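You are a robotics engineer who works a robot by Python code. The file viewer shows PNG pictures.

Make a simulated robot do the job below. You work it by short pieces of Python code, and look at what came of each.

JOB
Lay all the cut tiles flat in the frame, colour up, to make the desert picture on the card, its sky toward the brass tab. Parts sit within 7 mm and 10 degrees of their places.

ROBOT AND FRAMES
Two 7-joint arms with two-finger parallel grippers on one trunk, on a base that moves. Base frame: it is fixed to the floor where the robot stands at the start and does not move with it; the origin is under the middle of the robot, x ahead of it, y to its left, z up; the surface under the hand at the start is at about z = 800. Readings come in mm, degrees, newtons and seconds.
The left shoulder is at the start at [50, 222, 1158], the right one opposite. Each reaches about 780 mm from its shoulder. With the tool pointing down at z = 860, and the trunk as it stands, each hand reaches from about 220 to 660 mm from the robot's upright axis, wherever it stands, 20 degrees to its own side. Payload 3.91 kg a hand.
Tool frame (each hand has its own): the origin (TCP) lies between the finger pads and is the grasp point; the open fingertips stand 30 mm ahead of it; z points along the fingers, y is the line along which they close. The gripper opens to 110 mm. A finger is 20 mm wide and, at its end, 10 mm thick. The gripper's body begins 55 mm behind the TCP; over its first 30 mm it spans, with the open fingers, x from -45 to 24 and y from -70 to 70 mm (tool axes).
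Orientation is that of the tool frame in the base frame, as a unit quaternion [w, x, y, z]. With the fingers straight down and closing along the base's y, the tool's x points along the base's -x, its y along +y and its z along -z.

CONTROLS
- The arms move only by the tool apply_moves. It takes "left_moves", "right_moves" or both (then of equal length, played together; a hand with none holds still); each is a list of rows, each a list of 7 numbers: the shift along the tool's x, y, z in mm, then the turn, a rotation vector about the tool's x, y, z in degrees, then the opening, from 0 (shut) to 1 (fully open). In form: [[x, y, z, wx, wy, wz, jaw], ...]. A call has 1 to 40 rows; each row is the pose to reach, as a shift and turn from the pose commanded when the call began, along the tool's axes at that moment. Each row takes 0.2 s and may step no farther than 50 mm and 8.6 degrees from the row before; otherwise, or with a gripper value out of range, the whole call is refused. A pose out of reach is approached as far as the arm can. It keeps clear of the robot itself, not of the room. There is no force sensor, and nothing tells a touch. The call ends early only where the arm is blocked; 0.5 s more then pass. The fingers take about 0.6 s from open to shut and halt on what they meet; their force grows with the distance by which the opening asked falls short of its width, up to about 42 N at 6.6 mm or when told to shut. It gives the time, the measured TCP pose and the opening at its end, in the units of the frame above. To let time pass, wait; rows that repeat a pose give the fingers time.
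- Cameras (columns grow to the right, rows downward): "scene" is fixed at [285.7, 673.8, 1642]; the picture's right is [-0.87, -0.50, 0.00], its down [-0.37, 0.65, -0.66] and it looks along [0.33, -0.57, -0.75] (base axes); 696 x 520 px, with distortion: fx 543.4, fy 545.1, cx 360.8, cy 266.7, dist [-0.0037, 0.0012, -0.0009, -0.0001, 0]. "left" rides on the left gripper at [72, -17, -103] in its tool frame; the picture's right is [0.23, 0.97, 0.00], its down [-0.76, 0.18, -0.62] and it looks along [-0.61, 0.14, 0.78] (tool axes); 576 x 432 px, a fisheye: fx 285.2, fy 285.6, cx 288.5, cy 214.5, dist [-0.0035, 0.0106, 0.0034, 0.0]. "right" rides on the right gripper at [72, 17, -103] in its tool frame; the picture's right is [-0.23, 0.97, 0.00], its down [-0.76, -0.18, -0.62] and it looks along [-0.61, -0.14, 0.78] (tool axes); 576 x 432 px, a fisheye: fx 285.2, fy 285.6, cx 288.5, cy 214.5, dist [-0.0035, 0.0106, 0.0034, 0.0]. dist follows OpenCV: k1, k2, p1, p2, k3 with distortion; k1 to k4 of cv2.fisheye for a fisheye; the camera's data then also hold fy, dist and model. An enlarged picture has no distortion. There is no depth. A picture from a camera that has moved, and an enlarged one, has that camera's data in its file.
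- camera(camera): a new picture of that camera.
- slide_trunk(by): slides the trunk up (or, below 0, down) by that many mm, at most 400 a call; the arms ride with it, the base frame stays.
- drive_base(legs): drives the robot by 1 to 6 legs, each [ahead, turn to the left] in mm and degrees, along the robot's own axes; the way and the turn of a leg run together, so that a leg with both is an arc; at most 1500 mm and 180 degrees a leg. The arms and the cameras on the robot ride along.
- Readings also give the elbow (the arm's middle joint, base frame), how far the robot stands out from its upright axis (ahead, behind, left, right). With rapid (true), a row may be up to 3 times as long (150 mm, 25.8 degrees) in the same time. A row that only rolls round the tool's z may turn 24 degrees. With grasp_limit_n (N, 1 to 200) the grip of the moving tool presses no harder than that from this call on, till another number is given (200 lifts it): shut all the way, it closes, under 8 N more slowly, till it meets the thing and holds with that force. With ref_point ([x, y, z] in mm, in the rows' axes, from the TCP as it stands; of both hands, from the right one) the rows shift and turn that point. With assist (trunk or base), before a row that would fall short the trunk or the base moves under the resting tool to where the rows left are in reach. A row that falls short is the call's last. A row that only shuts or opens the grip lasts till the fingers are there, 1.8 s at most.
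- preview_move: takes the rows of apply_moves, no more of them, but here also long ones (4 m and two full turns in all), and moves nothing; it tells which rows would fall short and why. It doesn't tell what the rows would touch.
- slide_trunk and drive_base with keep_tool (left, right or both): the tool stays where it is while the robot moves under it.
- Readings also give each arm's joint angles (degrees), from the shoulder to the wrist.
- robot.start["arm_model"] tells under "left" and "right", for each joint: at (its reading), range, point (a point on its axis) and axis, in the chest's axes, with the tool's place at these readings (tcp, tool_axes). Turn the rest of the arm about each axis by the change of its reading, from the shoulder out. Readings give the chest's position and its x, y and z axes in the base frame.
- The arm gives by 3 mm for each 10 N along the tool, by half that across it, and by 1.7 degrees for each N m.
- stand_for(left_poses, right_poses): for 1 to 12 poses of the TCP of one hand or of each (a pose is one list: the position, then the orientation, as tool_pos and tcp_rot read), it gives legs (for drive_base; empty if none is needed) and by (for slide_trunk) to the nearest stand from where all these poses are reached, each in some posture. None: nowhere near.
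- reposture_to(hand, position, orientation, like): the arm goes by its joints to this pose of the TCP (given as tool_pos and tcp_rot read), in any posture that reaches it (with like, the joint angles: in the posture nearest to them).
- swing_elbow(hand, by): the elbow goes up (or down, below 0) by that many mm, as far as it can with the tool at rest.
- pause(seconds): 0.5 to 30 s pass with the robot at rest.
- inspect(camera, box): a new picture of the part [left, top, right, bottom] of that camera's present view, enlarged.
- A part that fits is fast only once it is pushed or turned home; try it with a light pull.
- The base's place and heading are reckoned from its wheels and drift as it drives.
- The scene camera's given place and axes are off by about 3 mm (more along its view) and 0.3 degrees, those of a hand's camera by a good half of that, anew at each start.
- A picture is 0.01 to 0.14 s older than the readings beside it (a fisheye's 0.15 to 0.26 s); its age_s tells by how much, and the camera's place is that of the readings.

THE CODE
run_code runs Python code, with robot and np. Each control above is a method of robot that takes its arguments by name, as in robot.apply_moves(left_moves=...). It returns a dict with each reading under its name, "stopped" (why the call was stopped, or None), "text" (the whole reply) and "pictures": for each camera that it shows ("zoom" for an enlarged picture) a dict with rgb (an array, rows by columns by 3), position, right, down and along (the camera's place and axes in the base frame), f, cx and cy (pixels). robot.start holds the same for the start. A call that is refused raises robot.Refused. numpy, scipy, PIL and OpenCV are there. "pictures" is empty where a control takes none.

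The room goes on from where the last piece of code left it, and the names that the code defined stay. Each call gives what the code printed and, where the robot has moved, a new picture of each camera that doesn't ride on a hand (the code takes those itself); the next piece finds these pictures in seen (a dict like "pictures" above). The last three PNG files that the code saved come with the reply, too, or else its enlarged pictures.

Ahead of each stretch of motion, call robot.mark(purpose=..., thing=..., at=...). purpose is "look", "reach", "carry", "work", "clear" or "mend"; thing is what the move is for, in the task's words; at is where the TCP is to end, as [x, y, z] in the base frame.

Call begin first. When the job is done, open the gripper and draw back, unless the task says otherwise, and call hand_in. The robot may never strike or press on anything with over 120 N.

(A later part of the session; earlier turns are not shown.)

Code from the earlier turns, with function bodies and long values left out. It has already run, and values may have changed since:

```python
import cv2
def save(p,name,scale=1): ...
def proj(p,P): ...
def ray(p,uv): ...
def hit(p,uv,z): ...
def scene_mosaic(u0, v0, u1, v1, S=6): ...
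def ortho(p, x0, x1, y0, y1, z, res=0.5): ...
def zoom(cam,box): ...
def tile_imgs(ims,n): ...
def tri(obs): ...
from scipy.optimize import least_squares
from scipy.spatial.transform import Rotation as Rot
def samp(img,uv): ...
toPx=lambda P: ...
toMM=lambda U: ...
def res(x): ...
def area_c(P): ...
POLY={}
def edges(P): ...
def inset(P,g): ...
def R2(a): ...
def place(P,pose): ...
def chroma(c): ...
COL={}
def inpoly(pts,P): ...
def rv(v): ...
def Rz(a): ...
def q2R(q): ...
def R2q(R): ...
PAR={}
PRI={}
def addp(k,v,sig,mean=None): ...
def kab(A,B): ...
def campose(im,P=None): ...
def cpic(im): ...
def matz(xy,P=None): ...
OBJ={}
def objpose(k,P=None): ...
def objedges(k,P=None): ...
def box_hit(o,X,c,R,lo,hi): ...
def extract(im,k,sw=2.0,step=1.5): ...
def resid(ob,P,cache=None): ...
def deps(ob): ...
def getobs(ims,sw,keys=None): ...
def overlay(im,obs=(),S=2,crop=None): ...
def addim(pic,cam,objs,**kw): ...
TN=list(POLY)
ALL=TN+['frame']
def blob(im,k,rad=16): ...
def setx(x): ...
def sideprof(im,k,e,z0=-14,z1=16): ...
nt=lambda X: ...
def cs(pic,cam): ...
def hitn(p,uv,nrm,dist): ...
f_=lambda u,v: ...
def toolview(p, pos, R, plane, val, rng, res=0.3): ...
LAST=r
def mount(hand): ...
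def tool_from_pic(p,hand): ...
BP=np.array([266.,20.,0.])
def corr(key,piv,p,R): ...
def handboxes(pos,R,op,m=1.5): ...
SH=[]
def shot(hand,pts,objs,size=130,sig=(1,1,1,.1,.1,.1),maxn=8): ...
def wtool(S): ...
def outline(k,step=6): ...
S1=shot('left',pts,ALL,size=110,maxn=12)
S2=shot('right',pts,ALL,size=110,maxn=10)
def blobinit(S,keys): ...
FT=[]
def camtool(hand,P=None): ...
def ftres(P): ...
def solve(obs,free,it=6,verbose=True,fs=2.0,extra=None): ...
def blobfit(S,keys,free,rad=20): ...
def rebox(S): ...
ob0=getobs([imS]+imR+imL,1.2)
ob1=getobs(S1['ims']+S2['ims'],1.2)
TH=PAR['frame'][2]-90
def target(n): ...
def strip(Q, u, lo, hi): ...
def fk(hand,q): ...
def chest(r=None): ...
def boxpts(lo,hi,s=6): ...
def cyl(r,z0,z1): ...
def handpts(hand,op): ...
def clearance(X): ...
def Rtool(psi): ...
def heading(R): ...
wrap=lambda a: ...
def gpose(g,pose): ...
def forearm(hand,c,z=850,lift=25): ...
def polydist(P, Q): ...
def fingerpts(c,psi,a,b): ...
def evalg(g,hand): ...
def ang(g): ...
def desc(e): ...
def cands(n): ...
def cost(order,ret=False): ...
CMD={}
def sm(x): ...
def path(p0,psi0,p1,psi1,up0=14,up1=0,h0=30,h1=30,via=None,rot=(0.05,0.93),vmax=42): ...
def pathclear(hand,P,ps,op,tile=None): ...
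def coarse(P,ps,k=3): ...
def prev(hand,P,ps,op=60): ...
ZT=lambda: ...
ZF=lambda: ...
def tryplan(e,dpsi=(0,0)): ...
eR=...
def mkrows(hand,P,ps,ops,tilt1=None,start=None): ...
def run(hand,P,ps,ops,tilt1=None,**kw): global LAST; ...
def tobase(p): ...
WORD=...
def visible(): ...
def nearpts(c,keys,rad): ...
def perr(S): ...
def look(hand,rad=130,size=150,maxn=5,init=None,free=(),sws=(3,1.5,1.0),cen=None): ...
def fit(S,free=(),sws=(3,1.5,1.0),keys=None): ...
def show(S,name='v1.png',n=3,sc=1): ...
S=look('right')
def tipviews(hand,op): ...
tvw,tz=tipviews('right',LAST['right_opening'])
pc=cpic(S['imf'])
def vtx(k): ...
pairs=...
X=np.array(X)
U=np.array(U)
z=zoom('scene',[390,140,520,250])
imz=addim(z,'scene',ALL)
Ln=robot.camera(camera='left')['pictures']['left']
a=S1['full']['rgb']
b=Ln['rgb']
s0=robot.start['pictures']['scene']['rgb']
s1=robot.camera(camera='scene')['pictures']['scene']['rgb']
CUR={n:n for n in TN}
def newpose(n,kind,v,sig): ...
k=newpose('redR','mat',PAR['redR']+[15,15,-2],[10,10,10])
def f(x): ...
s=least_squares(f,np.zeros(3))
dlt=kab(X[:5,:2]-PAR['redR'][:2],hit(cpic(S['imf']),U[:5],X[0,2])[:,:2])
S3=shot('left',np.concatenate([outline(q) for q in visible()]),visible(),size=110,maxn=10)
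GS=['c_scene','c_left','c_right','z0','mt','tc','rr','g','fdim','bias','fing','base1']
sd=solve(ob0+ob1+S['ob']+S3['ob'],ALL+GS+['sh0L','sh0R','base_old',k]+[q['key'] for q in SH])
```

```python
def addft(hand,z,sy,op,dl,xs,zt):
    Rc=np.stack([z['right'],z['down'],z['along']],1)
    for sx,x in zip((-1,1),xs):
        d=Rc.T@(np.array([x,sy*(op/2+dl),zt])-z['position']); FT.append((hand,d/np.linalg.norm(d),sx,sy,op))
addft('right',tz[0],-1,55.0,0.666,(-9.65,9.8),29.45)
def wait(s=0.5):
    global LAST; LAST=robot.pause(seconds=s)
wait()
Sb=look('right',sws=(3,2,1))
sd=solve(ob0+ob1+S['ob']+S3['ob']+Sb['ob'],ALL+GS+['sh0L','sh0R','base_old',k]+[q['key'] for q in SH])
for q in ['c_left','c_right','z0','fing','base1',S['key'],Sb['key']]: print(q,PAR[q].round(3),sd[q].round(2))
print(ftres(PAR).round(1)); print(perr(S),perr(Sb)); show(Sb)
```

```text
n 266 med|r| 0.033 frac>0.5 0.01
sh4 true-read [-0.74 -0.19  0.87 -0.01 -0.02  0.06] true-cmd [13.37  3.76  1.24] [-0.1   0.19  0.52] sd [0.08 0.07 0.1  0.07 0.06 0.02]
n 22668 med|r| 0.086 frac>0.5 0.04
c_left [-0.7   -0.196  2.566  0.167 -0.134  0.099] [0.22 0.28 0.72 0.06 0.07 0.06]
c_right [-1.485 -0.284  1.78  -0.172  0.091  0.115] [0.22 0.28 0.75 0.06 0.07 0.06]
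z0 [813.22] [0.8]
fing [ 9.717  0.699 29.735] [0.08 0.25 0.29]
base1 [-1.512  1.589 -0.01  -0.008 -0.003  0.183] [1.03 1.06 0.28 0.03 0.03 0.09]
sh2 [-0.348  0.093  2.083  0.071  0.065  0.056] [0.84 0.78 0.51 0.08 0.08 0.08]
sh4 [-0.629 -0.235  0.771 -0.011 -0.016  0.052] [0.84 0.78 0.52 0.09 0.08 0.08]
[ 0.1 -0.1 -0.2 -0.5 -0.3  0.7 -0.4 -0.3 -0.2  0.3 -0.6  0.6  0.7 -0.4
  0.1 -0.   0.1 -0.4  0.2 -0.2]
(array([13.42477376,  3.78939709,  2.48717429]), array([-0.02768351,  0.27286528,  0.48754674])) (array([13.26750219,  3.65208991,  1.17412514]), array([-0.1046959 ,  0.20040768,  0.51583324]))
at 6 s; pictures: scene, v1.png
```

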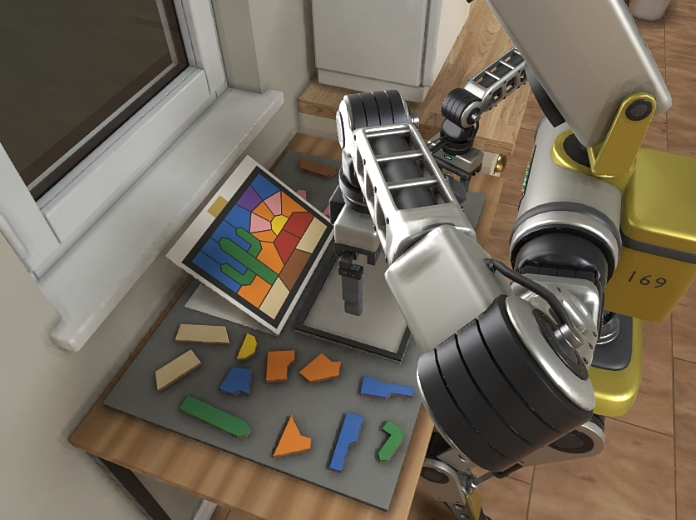

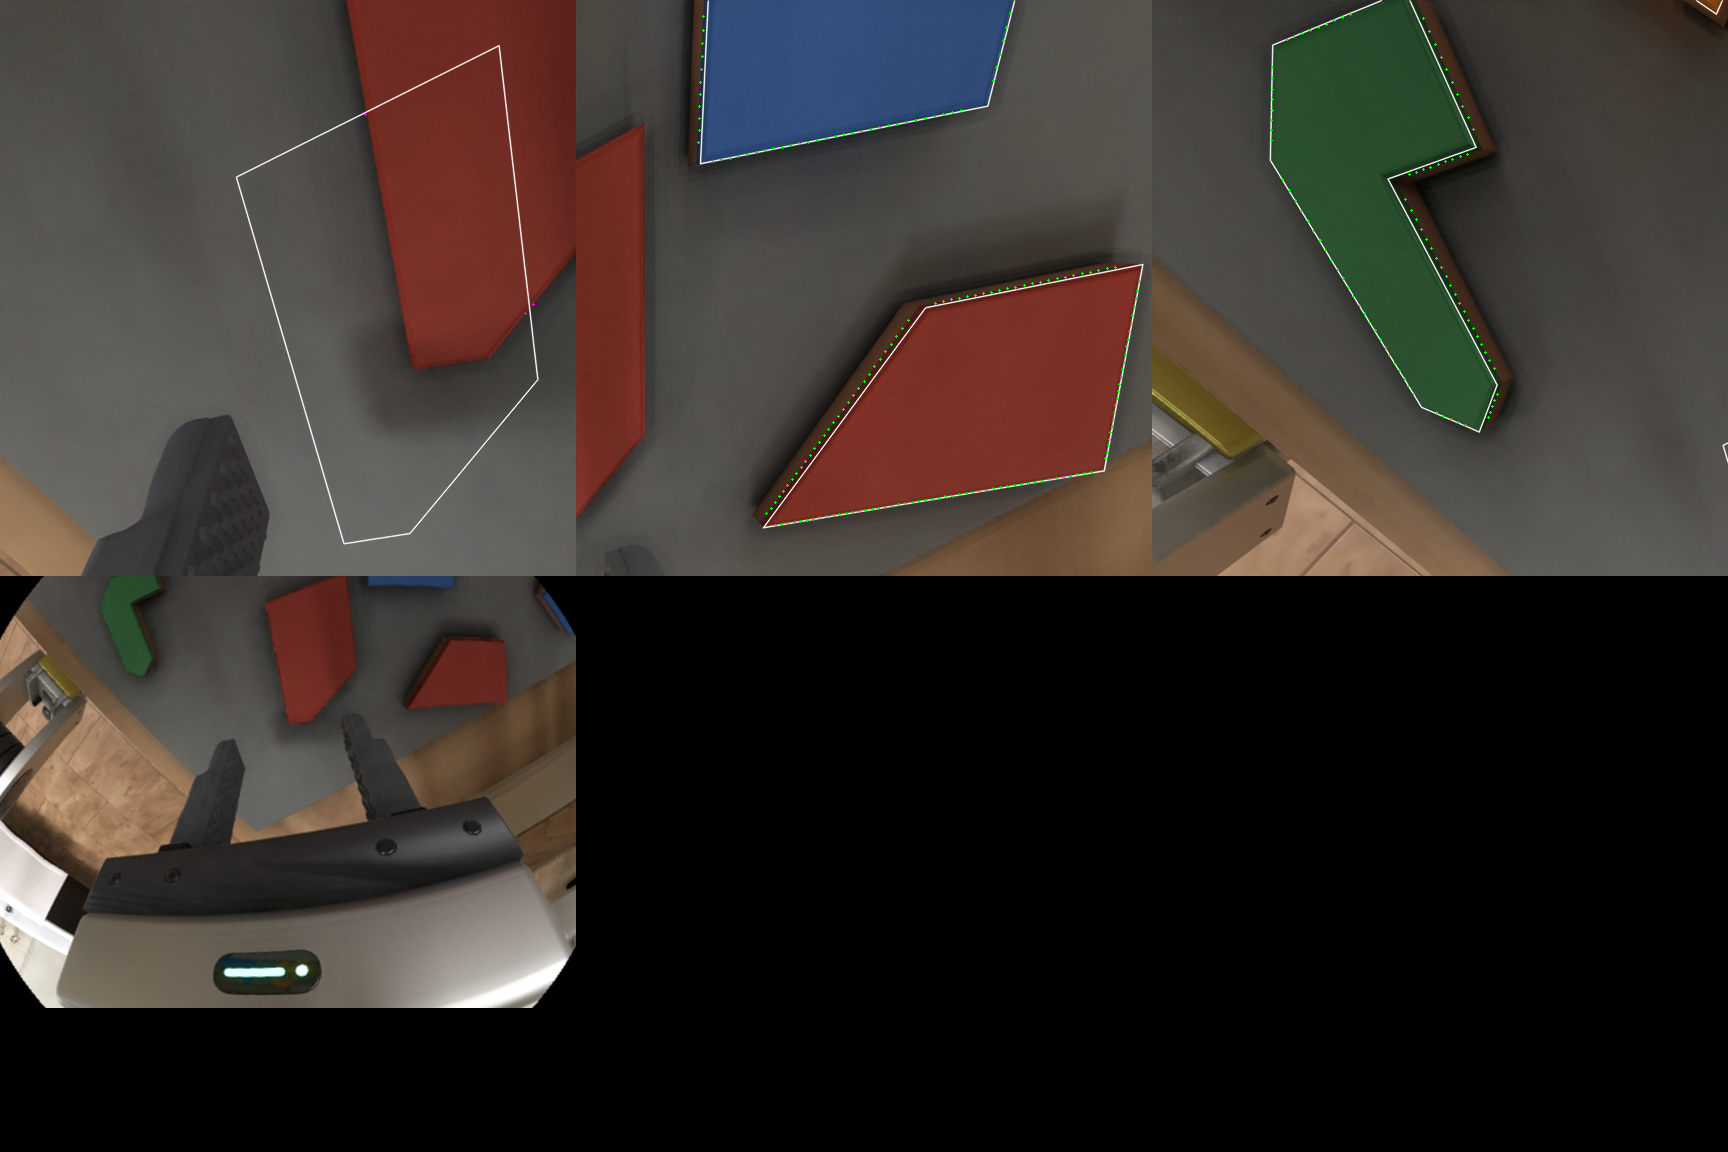

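```python
def relocate(S,n,rad=60,kind='mat',angs=np.arange(-40,41,2)):
    # find tile n by colour near its last pose in the shot's full picture
    k=CUR[n]; p=cpic(S['imf']); t,Ro=objpose(k); Rr=np.abs(POLY[n]).max()+rad; res_=0.5; gx=np.arange(-Rr,Rr,res_); Xg,Yg=np.meshgrid(gx,gx)
    W=np.stack([Xg+t[0],Yg+t[1],np.full_like(Xg,t[2]+9.3)],-1); c=samp(S['imf']['f'],proj(p,W)); valid=np.isfinite(c).all(-1)
    for b in S['imf']['boxes']: valid&=~box_hit(p['position'],W.reshape(-1,3),*b).reshape(valid.shape)
    K=chroma(np.nan_to_num(c)); kr=chroma(COL[n]); mk=np.where(np.linalg.norm(K-kr,axis=-1)<0.33*np.linalg.norm(kr)+0.02,1.,-1.)*valid
    th0=heading(Ro); best=(-1e9,); r=int((np.linalg.norm(POLY[n],axis=1).max()+4)/res_)
    for a in angs:
        T=np.zeros((2*r+1,2*r+1),np.float32); px=lambda g:[np.round((inset(POLY[n],g)@R2(th0+a).T/res_+r)*8).astype(np.int32)]
        cv2.fillPoly(T,px(-2),-0.7,shift=3); cv2.fillPoly(T,px(0.7),1,shift=3)
        M=cv2.filter2D(mk.astype(np.float32),-1,T,borderType=cv2.BORDER_CONSTANT)/np.abs(T).sum(); M[np.hypot(Xg,Yg)>rad]=-1
        i=np.unravel_index(M.argmax(),M.shape)
        if M[i]>best[0]: best=(float(M[i]),np.array([W[i][0],W[i][1],th0+a]))
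    return best
print(relocate(Sb,'redR'))
wait(1.0)
Sc=look('right',sws=(2,1)); b=relocate(Sc,'redR'); print(b)
save(np.concatenate([Sb['full']['rgb'][:250],Sc['full']['rgb'][:250]]),'v1.png',2)
```

```text
(0.9523705244064331, array([ 597.11424856, -188.42719274, -106.32852345]))
n 264 med|r| 0.029 frac>0.5 0.00
sh5 true-read [-0.6  -0.17  0.82  0.   -0.01  0.06] true-cmd [13.33  3.82  1.31] [-0.09  0.2   0.55] sd [0.08 0.07 0.11 0.07 0.06 0.02]
(0.9525741338729858, array([ 597.11424856, -188.42719274, -106.32852345]))
at 7 s; pictures: scene, v1.png
```

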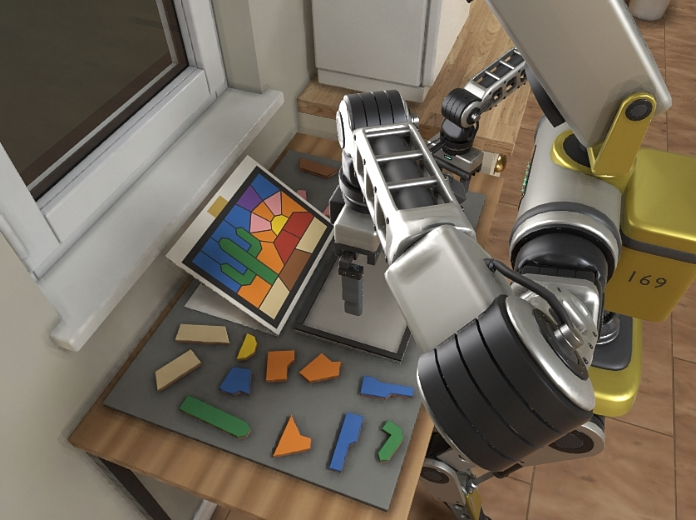

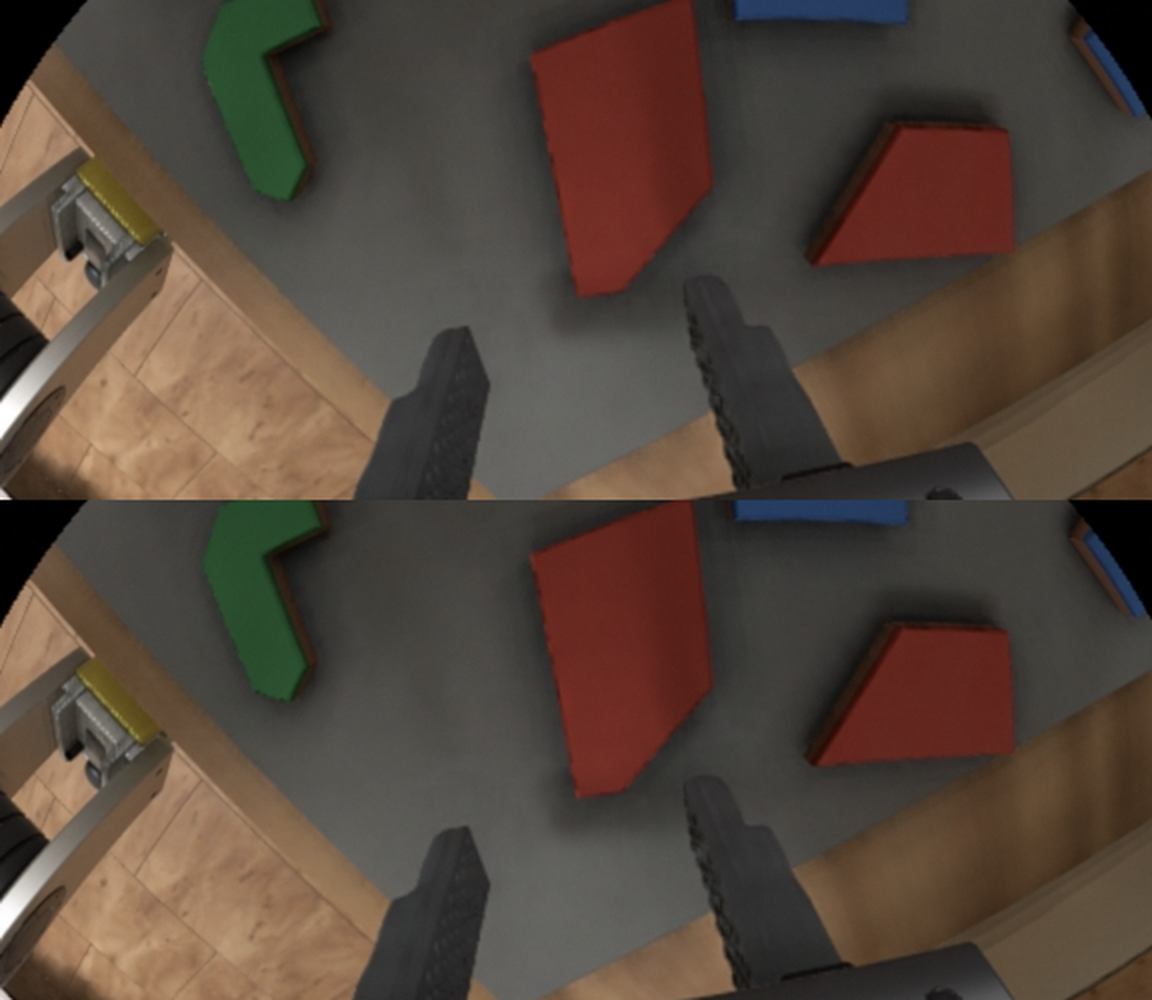

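```python
def resync(S):
    p,R=wtool(S); c=CMD[S['hand']]; c.update(p=p,R=R,psi=c['psi']+wrap(heading(R)-c['psi']))
k=newpose('redR','mat',b[1],[5,5,5])
Sd=look('right',free=[k],sws=(2,1),cen=PAR[k][:2],rad=110); print(PAR[k],Sd['sd'][k]); resync(Sd); resync(S3)
def pose2(n):
    t,Ro=objpose(CUR[n]); return np.array([t[0],t[1],heading(Ro)])
def fingerclear(n,c,psi,w,op):
    F=fingerpts(c,psi,w/2,op/2+10); out={q:round(float(polydist(F,place(inset(POLY[q],0.7),pose2(q))).min()),1) for q in TN if q!=n and np.linalg.norm(pose2(q)[:2]-c)<150}
    return {q:v for q,v in out.items() if v<8}
def unw(a,ref): return ref+wrap(a-ref)
def approach(c,p1,psi1,hold=1):
    # short correction and descent: sideways first, then straight down with a soft end
    p0=c['p']; dz=p1[2]-p0[2]; d=np.linalg.norm((p1-p0)[:2]); da=abs(psi1-c['psi'])
    n1=int(max(1,np.ceil(d/14),np.ceil(da/6))); P=[];ps=[]
    for i in range(1,n1+1):
        s=sm(i/n1) if n1>2 else i/n1; P.append(np.r_[p0[:2]+(p1-p0)[:2]*s,p0[2]+np.clip(dz*0.25,-4,4)*(i/n1)**2]); ps.append(c['psi']+(psi1-c['psi'])*s)
    z=P[-1][2]
    for f in (0.4,0.75,0.94,1.0): P.append(np.r_[p1[:2],z+(p1[2]-z)*f]); ps.append(psi1)
    for i in range(hold): P.append(np.array(p1,float)); ps.append(psi1)
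    return np.array(P),np.array(ps)
e=eR; n='redR'; c,psi=gpose(e,pose2(n)); psi=unw(psi,CMD['right']['psi']); op=e['w']+12
print(fingerclear(n,c,psi,e['w'],op),psi-CMD['right']['psi'],c-CMD['right']['p'][:2])
show(Sd)
```

```text
n 636 med|r| 0.031 frac>0.5 0.00
sh6 true-read [-0.62 -0.21  0.76  0.04 -0.02  0.06] true-cmd [13.32  3.78  1.25] [-0.05  0.18  0.54] sd [0.07 0.05 0.08 0.05 0.05 0.01]
[ 597.12946692 -188.73435375 -105.71663045] [0.04042138 0.03508109 0.06568884]
{} -3.645890432821375 [30.61957664 36.72876001]
at 7 s; pictures: v1.png
```

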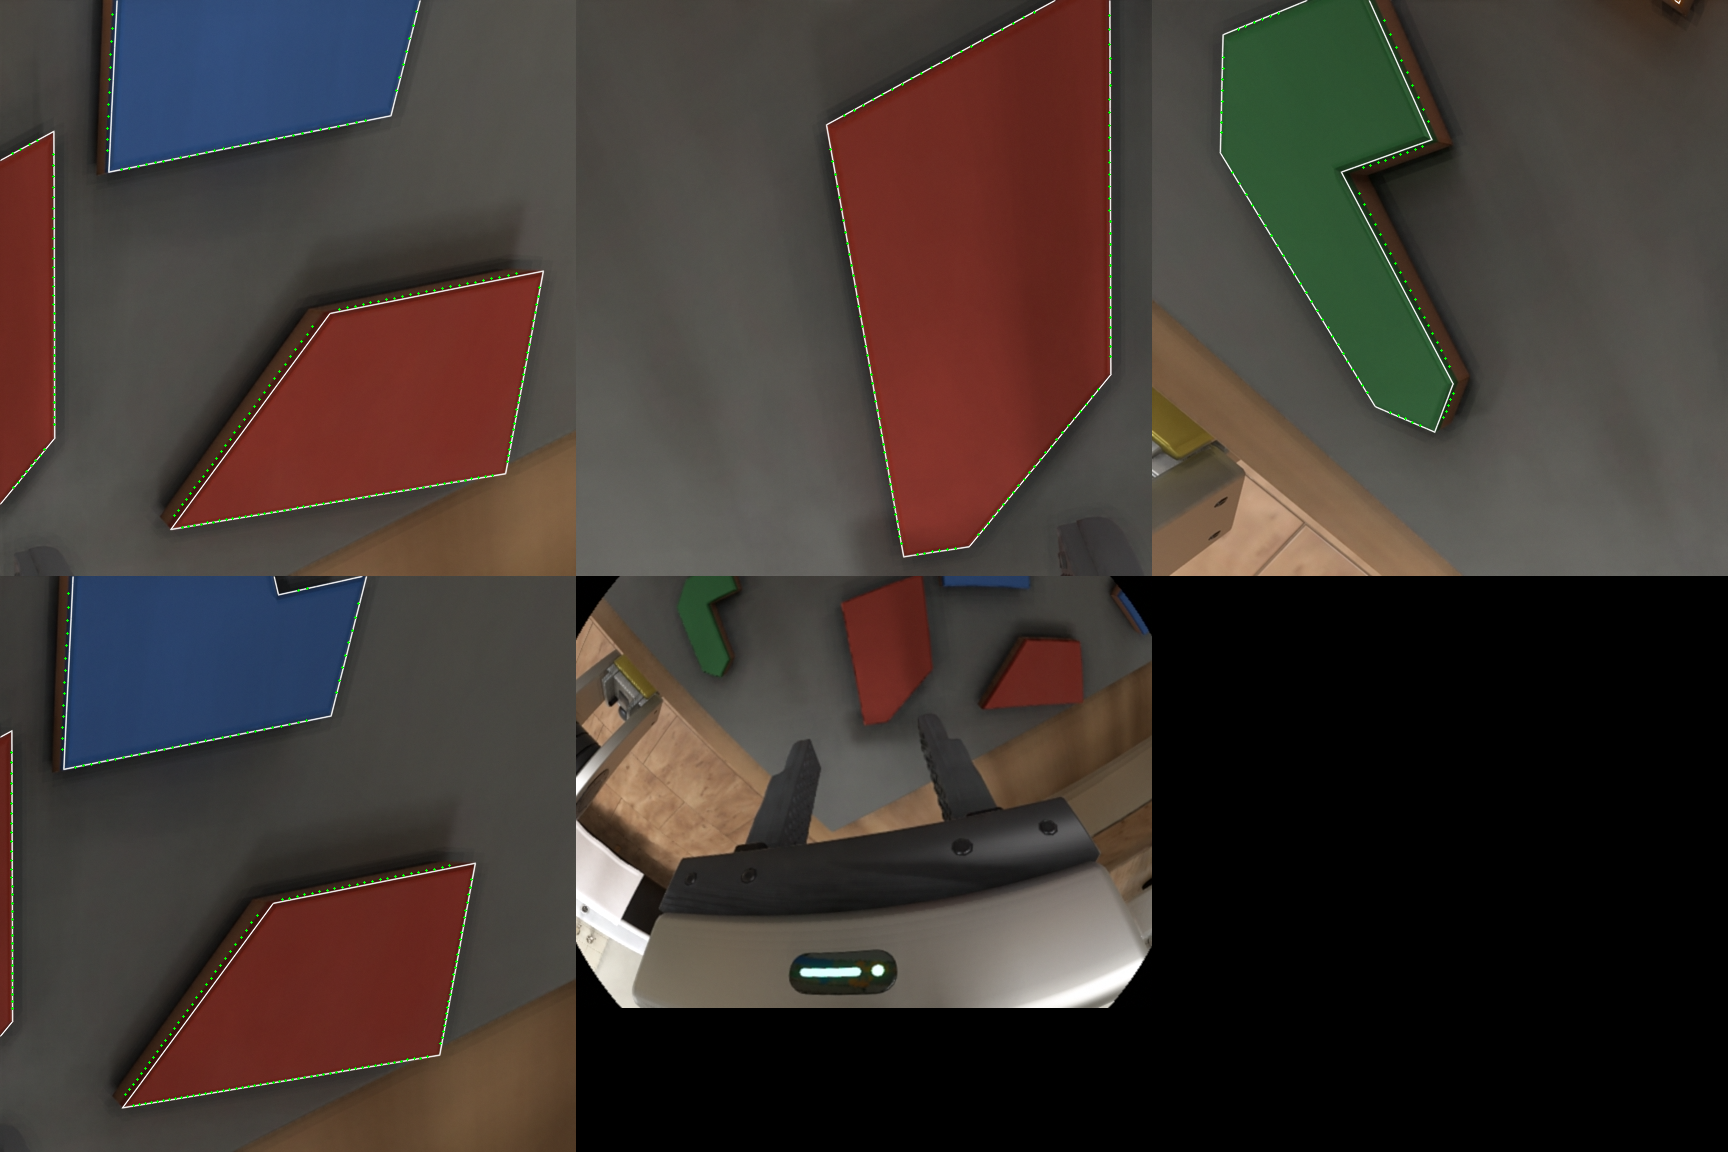

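```python
A=np.r_[c,ZT()+30-4.5]
P,ps=approach(CMD['right'],A,psi); print((P-A).round(1))
robot.mark(purpose='reach',thing=WORD[n],at=tobase(A))
run('right',P,ps,op,[0,0,0])
Se=look('right',free=[k],sws=(2,1),rad=120); print(PAR[k]); show(Se)
```

```text
[[-25.8 -31.   19.5]
 [-15.3 -18.4  18.8]
 [ -4.8  -5.7  17.5]
 [  0.    0.   15.8]
 [  0.    0.    9.5]
 [  0.    0.    3.9]
 [  0.    0.    0.9]
 [  0.    0.    0. ]
 [  0.    0.    0. ]]
run right 9 rows t=8.9 stop=None read-cmd [-0.6 -0.3 -1.6] [-0.01 -0.    0.21] op 52.7 j [68.1, 73.6, -95.7, 132.2, -113.2, 74.8, -2.4] chest z 1161.2
["right joints allow a turn about the tool's z of: [170.0, -170.0]"]
n 747 med|r| 0.035 frac>0.5 0.00
sh7 true-read [-0.13 -1.35  1.34 -0.02  0.09 -0.02] true-cmd [-0.82 -0.18 -0.16] [-0.04  0.03  0.04] sd [0.03 0.02 0.03 0.03 0.03 0.01]
[ 597.11191575 -188.69584613 -105.77170436]
at 9 s; pictures: scene, v1.png
```

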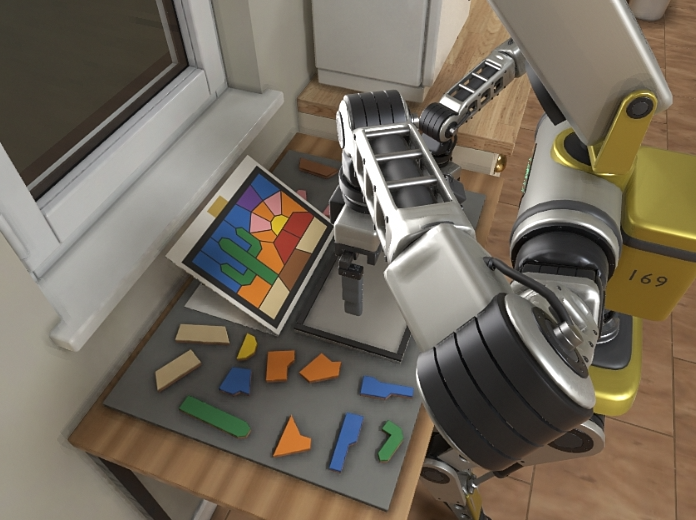

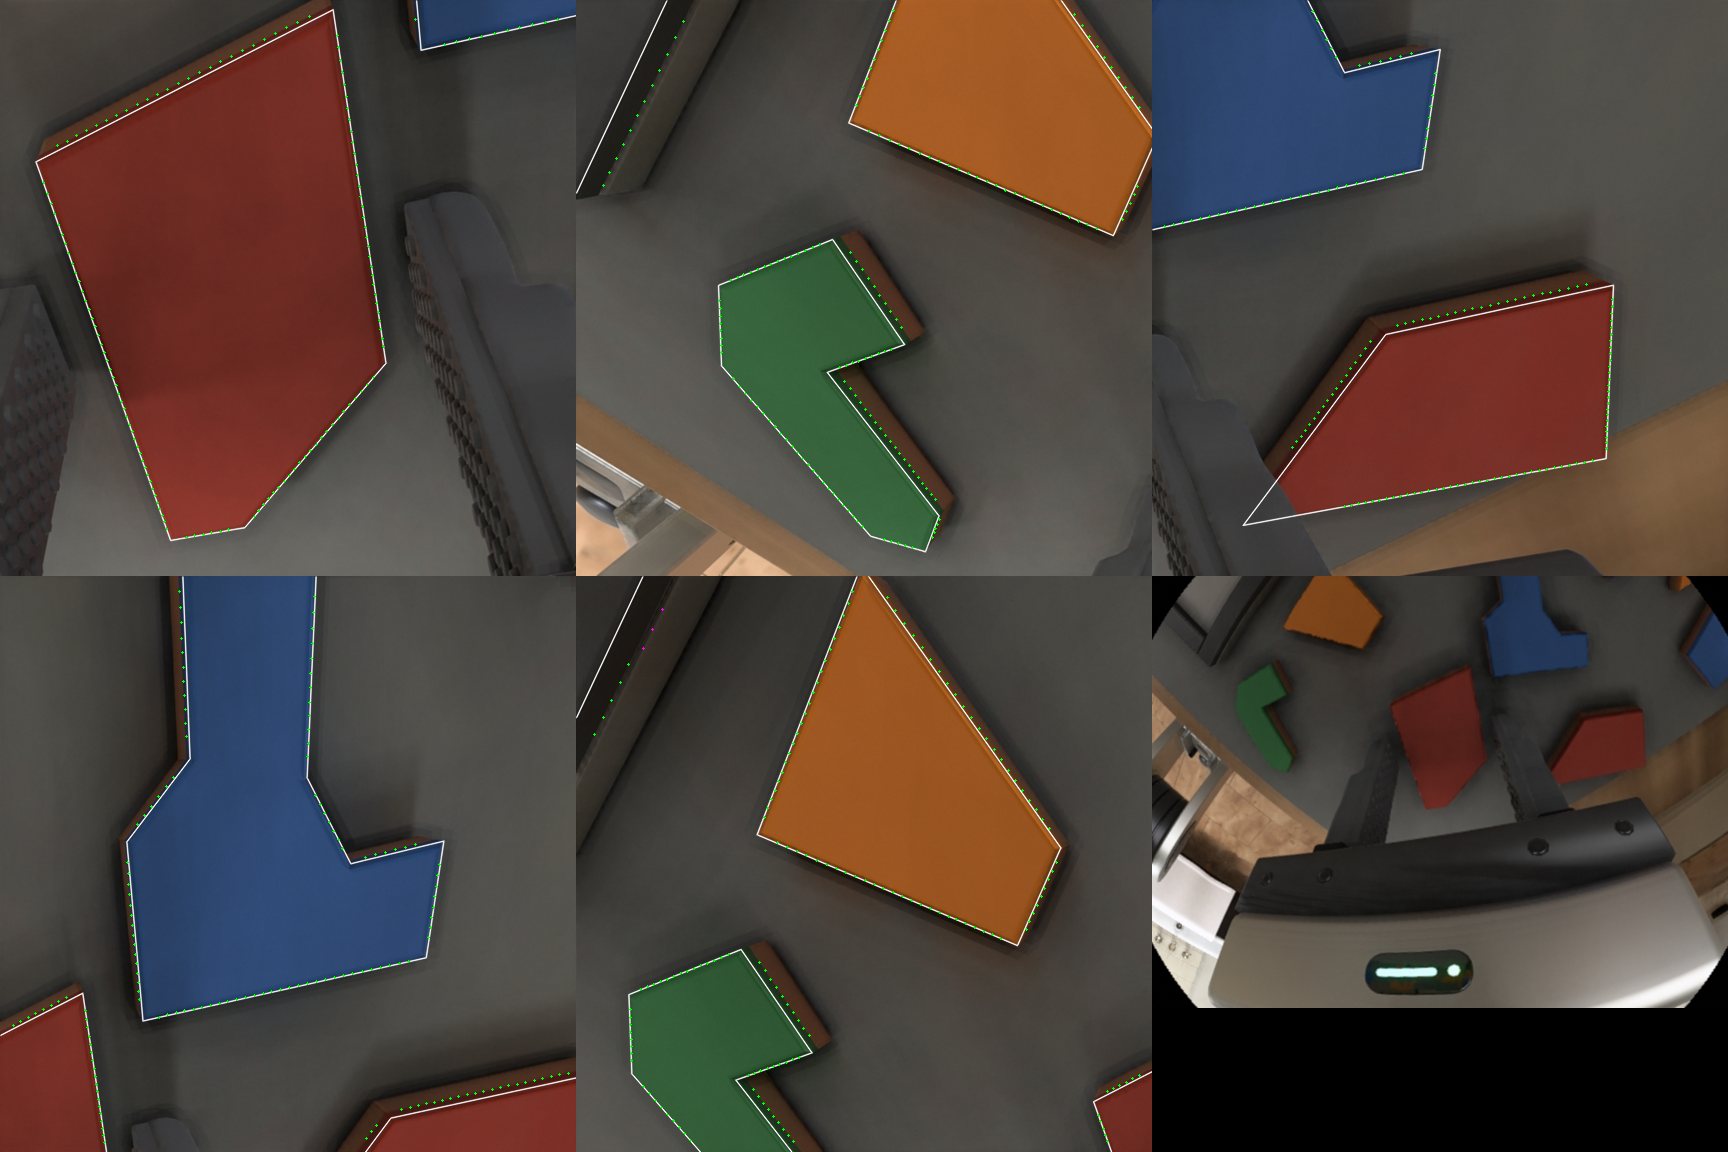

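```python
def grip(hand,op,hold=0,**kw):
    c=CMD[hand]; return run(hand,np.array([c['p']]*(1+hold)),np.array([c['psi']]*(1+hold)),op,None,**kw)
HELD={}
def inhand(S,k):
    p,R=wtool(S); t,Ro=objpose(k); return R.T@(t-p),R.T@Ro
grip('right',0,grasp_limit_n=14)
k=newpose(n,'mat',PAR[k].copy(),[3,3,5])
Sf=look('right',free=[k],sws=(2,1),rad=110,maxn=3); print(PAR[k]); show(Sf)
HELD['right']=inhand(Sf,k); print(HELD['right'][0])
```

```text
run right 1 rows t=10.3 stop=None read-cmd [-0.6 -0.3 -1.7] [-0.01 -0.    0.21] op 40.4 j [68.0, 73.6, -95.7, 132.2, -113.2, 74.8, -2.4] chest z 1161.2
["right joints allow a turn about the tool's z of: [170.0, -170.0]"]
n 385 med|r| 0.028 frac>0.5 0.00
sh8 true-read [ 0.01 -1.31  0.73 -0.03  0.05 -0.01] true-cmd [-0.68 -0.14 -0.88] [-0.05 -0.01  0.05] sd [0.04 0.04 0.06 0.05 0.04 0.02]
[ 596.52259135 -188.61075288 -105.63581632]
[ 0.30438123 -1.14734427 34.64648645]
at 10 s; pictures: scene, v1.png
```

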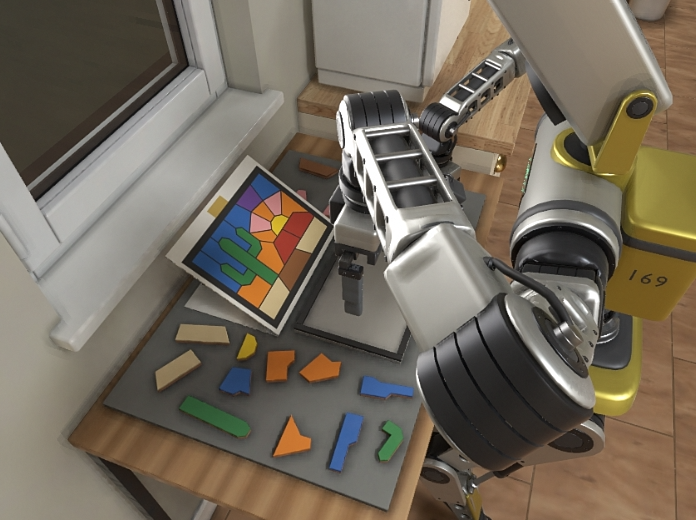

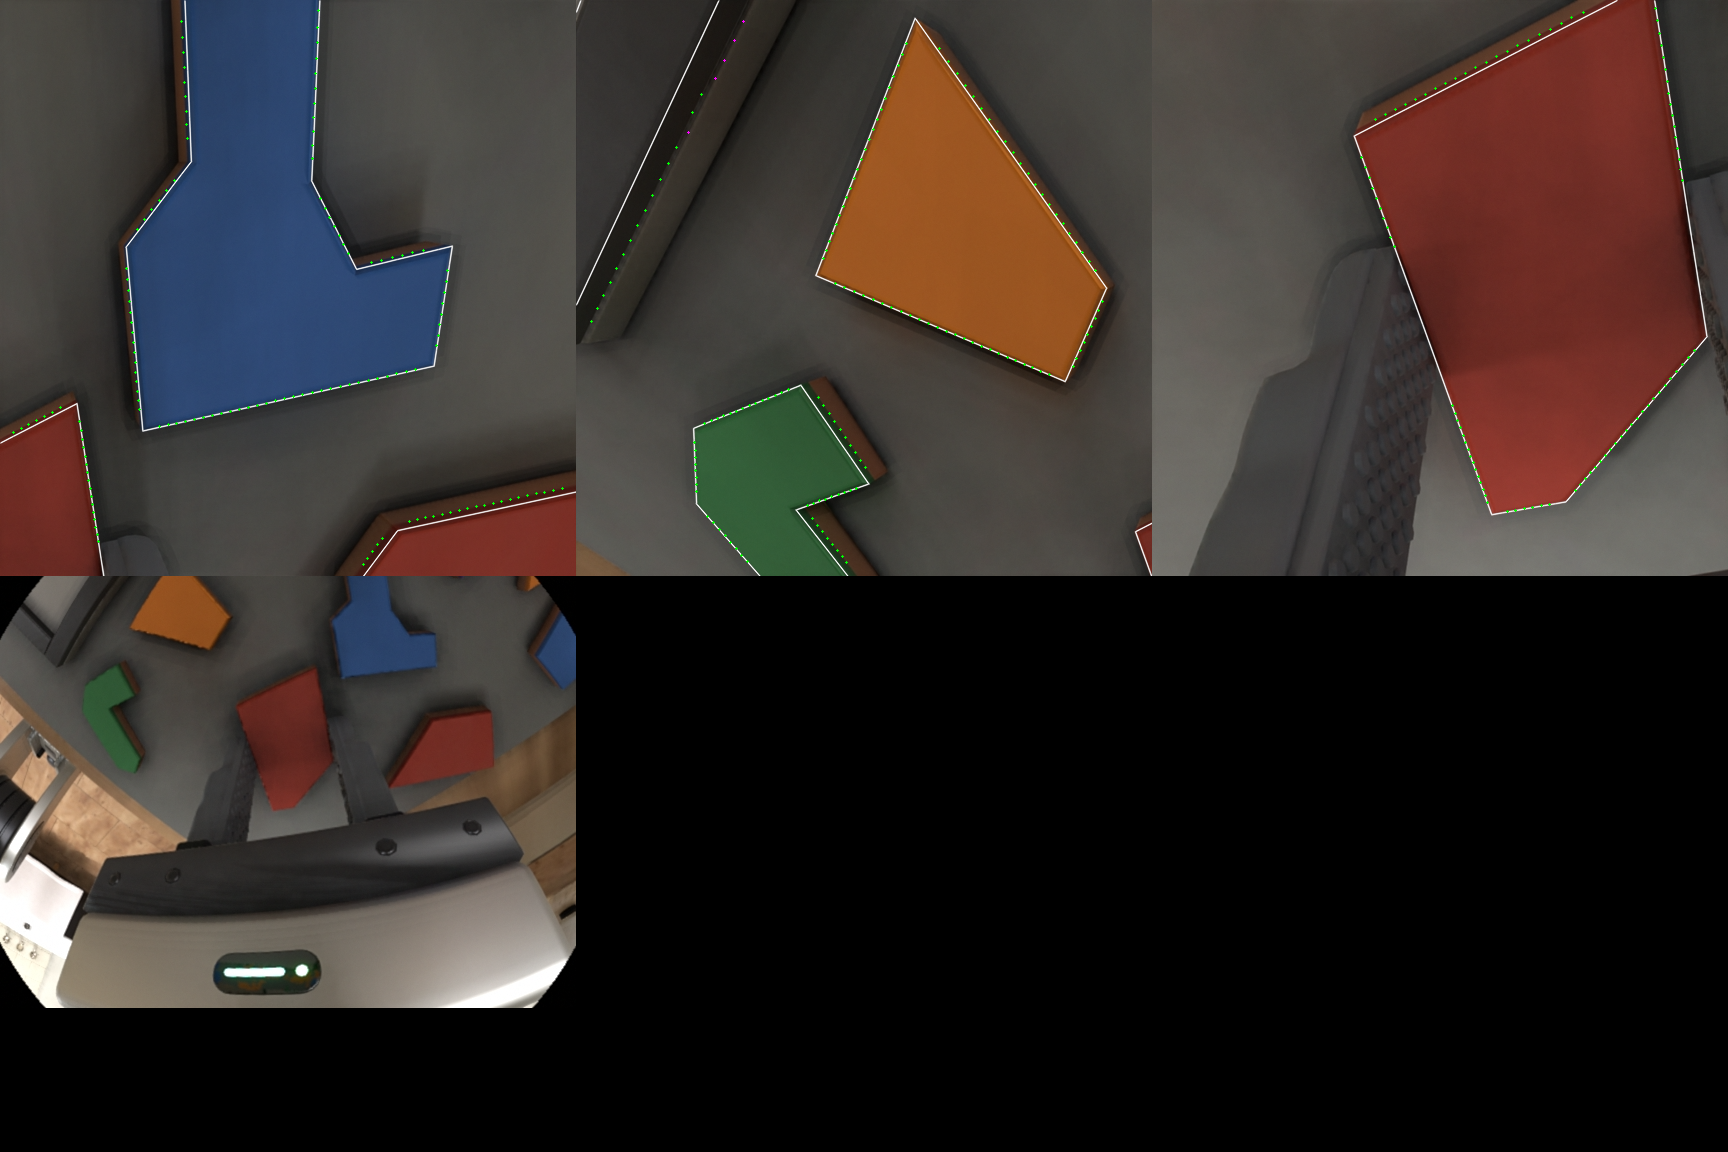

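```python
def objpose(k,P=None):
    P=P or PAR; ob=OBJ[k]; v=P[k]
    if ob['kind']=='hand':
        S=ob['S']; s=P[S['key']]; p=S['pos']+s[:3]; R=rv(s[3:])@S['R']; s=P['base1']; Rs=rv(s[3:]); p=BP+Rs@(p-BP)+s[:3]; R=Rs@R
        return p+R@(ob['t']+v[:3]),R@rv(v[3:])@ob['R']
    if ob['kind']=='held': return v[:3],rv([v[3],v[4],0])@Rz(v[5])
    z=matz(v,P)+(P['fdim'][3] if ob['kind'] in('floor','frame') else 0)
    return np.array([v[0],v[1],z]),rv([P['mt'][1],-P['mt'][0],0])@Rz(v[2])
def tilepts(n,ih):
    Q=inset(POLY[n],0.7); d,nn,L=edges(Q); X=np.concatenate([Q[i]+np.arange(0,L[i],4)[:,None]*d[i] for i in range(len(Q))])
    return np.c_[X,np.zeros(len(X))]@ih[1].T+ih[0]
def overclear(P,ps,pts,skip=(),m=3):
    # least height of the points (tool frame) above the tiles and rim that they pass over
    best=(99,None)
    PP=np.stack([np.interp(np.arange(0,len(P)-.99,.25),np.arange(len(P)),P[:,i]) for i in range(3)],1); pp=np.interp(np.arange(0,len(P)-.99,.25),np.arange(len(P)),ps)
    obs=[(q,place(inset(POLY[q],0.7-m),pose2(q)),objpose(CUR[q])[0][2]+10) for q in TN if q not in skip]
    for p,a in zip(PP,pp):
        X=pts@Rtool(a).T+p
        for q,Q,z in obs:
            if np.linalg.norm(Q.mean(0)-p[:2])<170:
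                i=inpoly(X[:,:2],Q)
                if i.any() and X[i,2].min()-z<best[0]: best=(round(float(X[i,2].min()-z),1),q)
        fl=(X[:,:2]-PAR['frame'][:2])@R2(PAR['frame'][2]); A_=np.abs(fl)
        i=(A_<[142+m,102+m]).all(1)&(A_>[130.5-m,90.5-m]).any(1)
        if i.any() and X[i,2].min()-ZF()-5<best[0]: best=(round(float(X[i,2].min()-ZF()-5),1),'rim')
        i=(A_[:,0]<28)&(fl[:,1]>98)&(fl[:,1]<125)
        if i.any() and X[i,2].min()-ZF()-9<best[0]: best=(round(float(X[i,2].min()-ZF()-9),1),'tab')
    return best
def toolfor(ih,pose,z,ref):
    R=Rz(pose[2])@ih[1].T; psi=unw(heading(R),ref); tl=np.degrees(Rot.from_matrix(R@Rtool(psi).T).as_rotvec()); tl[2]=0
    if np.linalg.norm(tl)>2.5: tl*=2.5/np.linalg.norm(tl)
    R=rv(tl)@Rtool(psi); return np.r_[pose[:2],z]-R@ih[0],psi,tl
def holdend(P,ps,n=2): return np.r_[P,[P[-1]]*n],np.r_[ps,[ps[-1]]*n]
def lookheld(hand,n,rad=125,size=140,maxn=7,free=()):
    c=CMD[hand]; keys=[q for q in visible() if OBJ[q]['name']!=n and(q=='frame' or np.linalg.norm(objpose(q)[0][:2]-c['p'][:2])<rad+90)]
    ih=HELD[hand]; own=tilepts(n,ih)@c['R'].T+c['p']+[0,0,10]
    S=shot(hand,own,[],size=size,maxn=2,sig=(1.5,1.5,1.5,.15,.15,.15)); S['cmd']=dict(c)
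    addzooms(S,nearpts(c['p'],keys,rad),size+20,maxn-2)
    k=newpose(n,'hand',np.zeros(6),[1,.3,.4,.5,1.5,1]); OBJ[k].update(S=S,t=ih[0],R=ih[1])
    for im in S['ims']+[S['imf']]: im['objs']=keys+[k]
    fit(S,[k]+list(free)); HELD[hand]=inhand(S,k); print('in-hand change',PAR[k].round(2),'sd',S['sd'][k].round(2))
    return S
def addzooms(S,pts,size,maxn):
    pc=cpic(S['imf']); ok=np.ones(len(pts),bool)
    for b in S['imf']['boxes']: ok&=~box_hit(pc['position'],pts,*b)
    pts=pts[ok]
    for im in S['ims']:
        u=proj(cpic(im),pts); pts=pts[~((u>15)&(u<560)).all(1)]
    u=proj(pc,pts); u=u[(u[:,0]>40)&(u[:,0]<536)&(u[:,1]>-10)&(u[:,1]<330)]; u[:,1]=np.maximum(u[:,1],8); cnt=0
    while len(u)>2 and cnt<maxn:
        best=None
        for x in np.arange(0,577-size,8):
            for y in np.arange(0,340-size,8):
                m=(u[:,0]>x+7)&(u[:,0]<x+size-7)&(u[:,1]>y+7)&(u[:,1]<y+size-7); sc=m.sum()-1e-3*np.hypot(x+size/2-288,y+size/2-180)
                if best is None or sc>best[0]: best=(sc,x,y,m)
        if best[0]<3: break
        _,x,y,m=best; S['ims'].append(addim(zoom(S['hand'],[x,y,x+size,y+size]),S['hand'],S['imf']['objs'],boxes=S['imf']['boxes'],corr=S['imf']['corr'],S=S)); u=u[~m]; cnt+=1
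def report(n,tg=None):
    t,Ro=objpose(CUR[n]); tg=target(n) if tg is None else tg; Q=inset(POLY[n],0.7); W=np.c_[Q,np.zeros(len(Q))]@Ro.T+t
    d=(t[:2]-tg[:2])@R2(PAR['frame'][2]); dv=np.linalg.norm(W[:,:2]-place(Q,tg),axis=1).max()
    print('%s off (picture x,y) %s turn %.2f worst corner %.2f bottom above floor %.2f..%.2f'%(n,d.round(2),wrap(heading(Ro)-tg[2]),dv,W[:,2].min()-ZF(),W[:,2].max()-ZF())); return dv
resync(Sf); hand='right'; c=CMD[hand]
B,psi2,tl=toolfor(HELD[hand],target(n),ZF()+14,e['psi2']); print(psi2-TH,tl)
P,ps=holdend(*path(c['p'],c['psi'],B,psi2,up0=15,h0=30,h1=22))
print(len(P),pathclear(hand,P,ps,e['w'],tilepts(n,HELD[hand])),overclear(P,ps,tilepts(n,HELD[hand]),[n]),prev(hand,P,ps,0)['text'])
```

```text
-90.03554934078613 [0.04776633 0.03749283 0.        ]
24 {'card': 64.8, 'sill': 229.4, 'wall': 266.4, 'counter': 126.9} (9.0, 'rim') every row is in reach
at 10 s; pictures: scene
```

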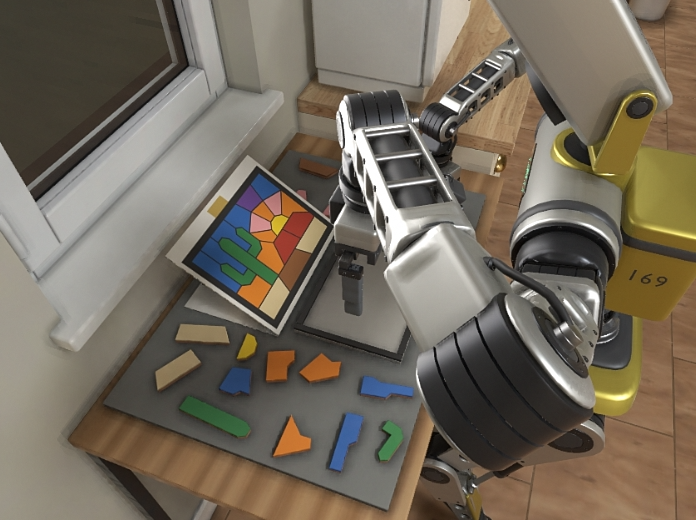

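```python
robot.mark(purpose='carry',thing=WORD[n],at=tobase(B-[0,0,13.5]))
run(hand,P,ps,0,tl)
Sg=lookheld(hand,n,rad=190); report(n); show(Sg)
```

```text
run right 24 rows t=15.3 stop=None read-cmd [-0.5 -0.3 -0. ] [ 0.22 -0.42 -0.15] op 40.4 j [59.3, -1.4, -75.2, 87.9, -122.3, 101.9, 171.8] chest z 1156.4
["right joints allow a turn about the tool's z of: [10.0, -350.0]"]
n 450 med|r| 0.033 frac>0.5 0.06
sh9 true-read [-0.51 -1.12  1.32  0.2   0.01  0.07] true-cmd [ 0.29 -0.78  0.06] [ 0.5  -0.17 -0.08] sd [0.08 0.16 0.11 0.06 0.05 0.04]
in-hand change [ 0.19  0.08 -0.37 -0.13  0.07 -0.06] sd [0.08 0.04 0.12 0.24 0.14 0.05]
redR off (picture x,y) [-0.72 -0.22] turn -0.01 worst corner 0.76 bottom above floor 14.13..14.76
at 15 s; pictures: scene, v1.png
```

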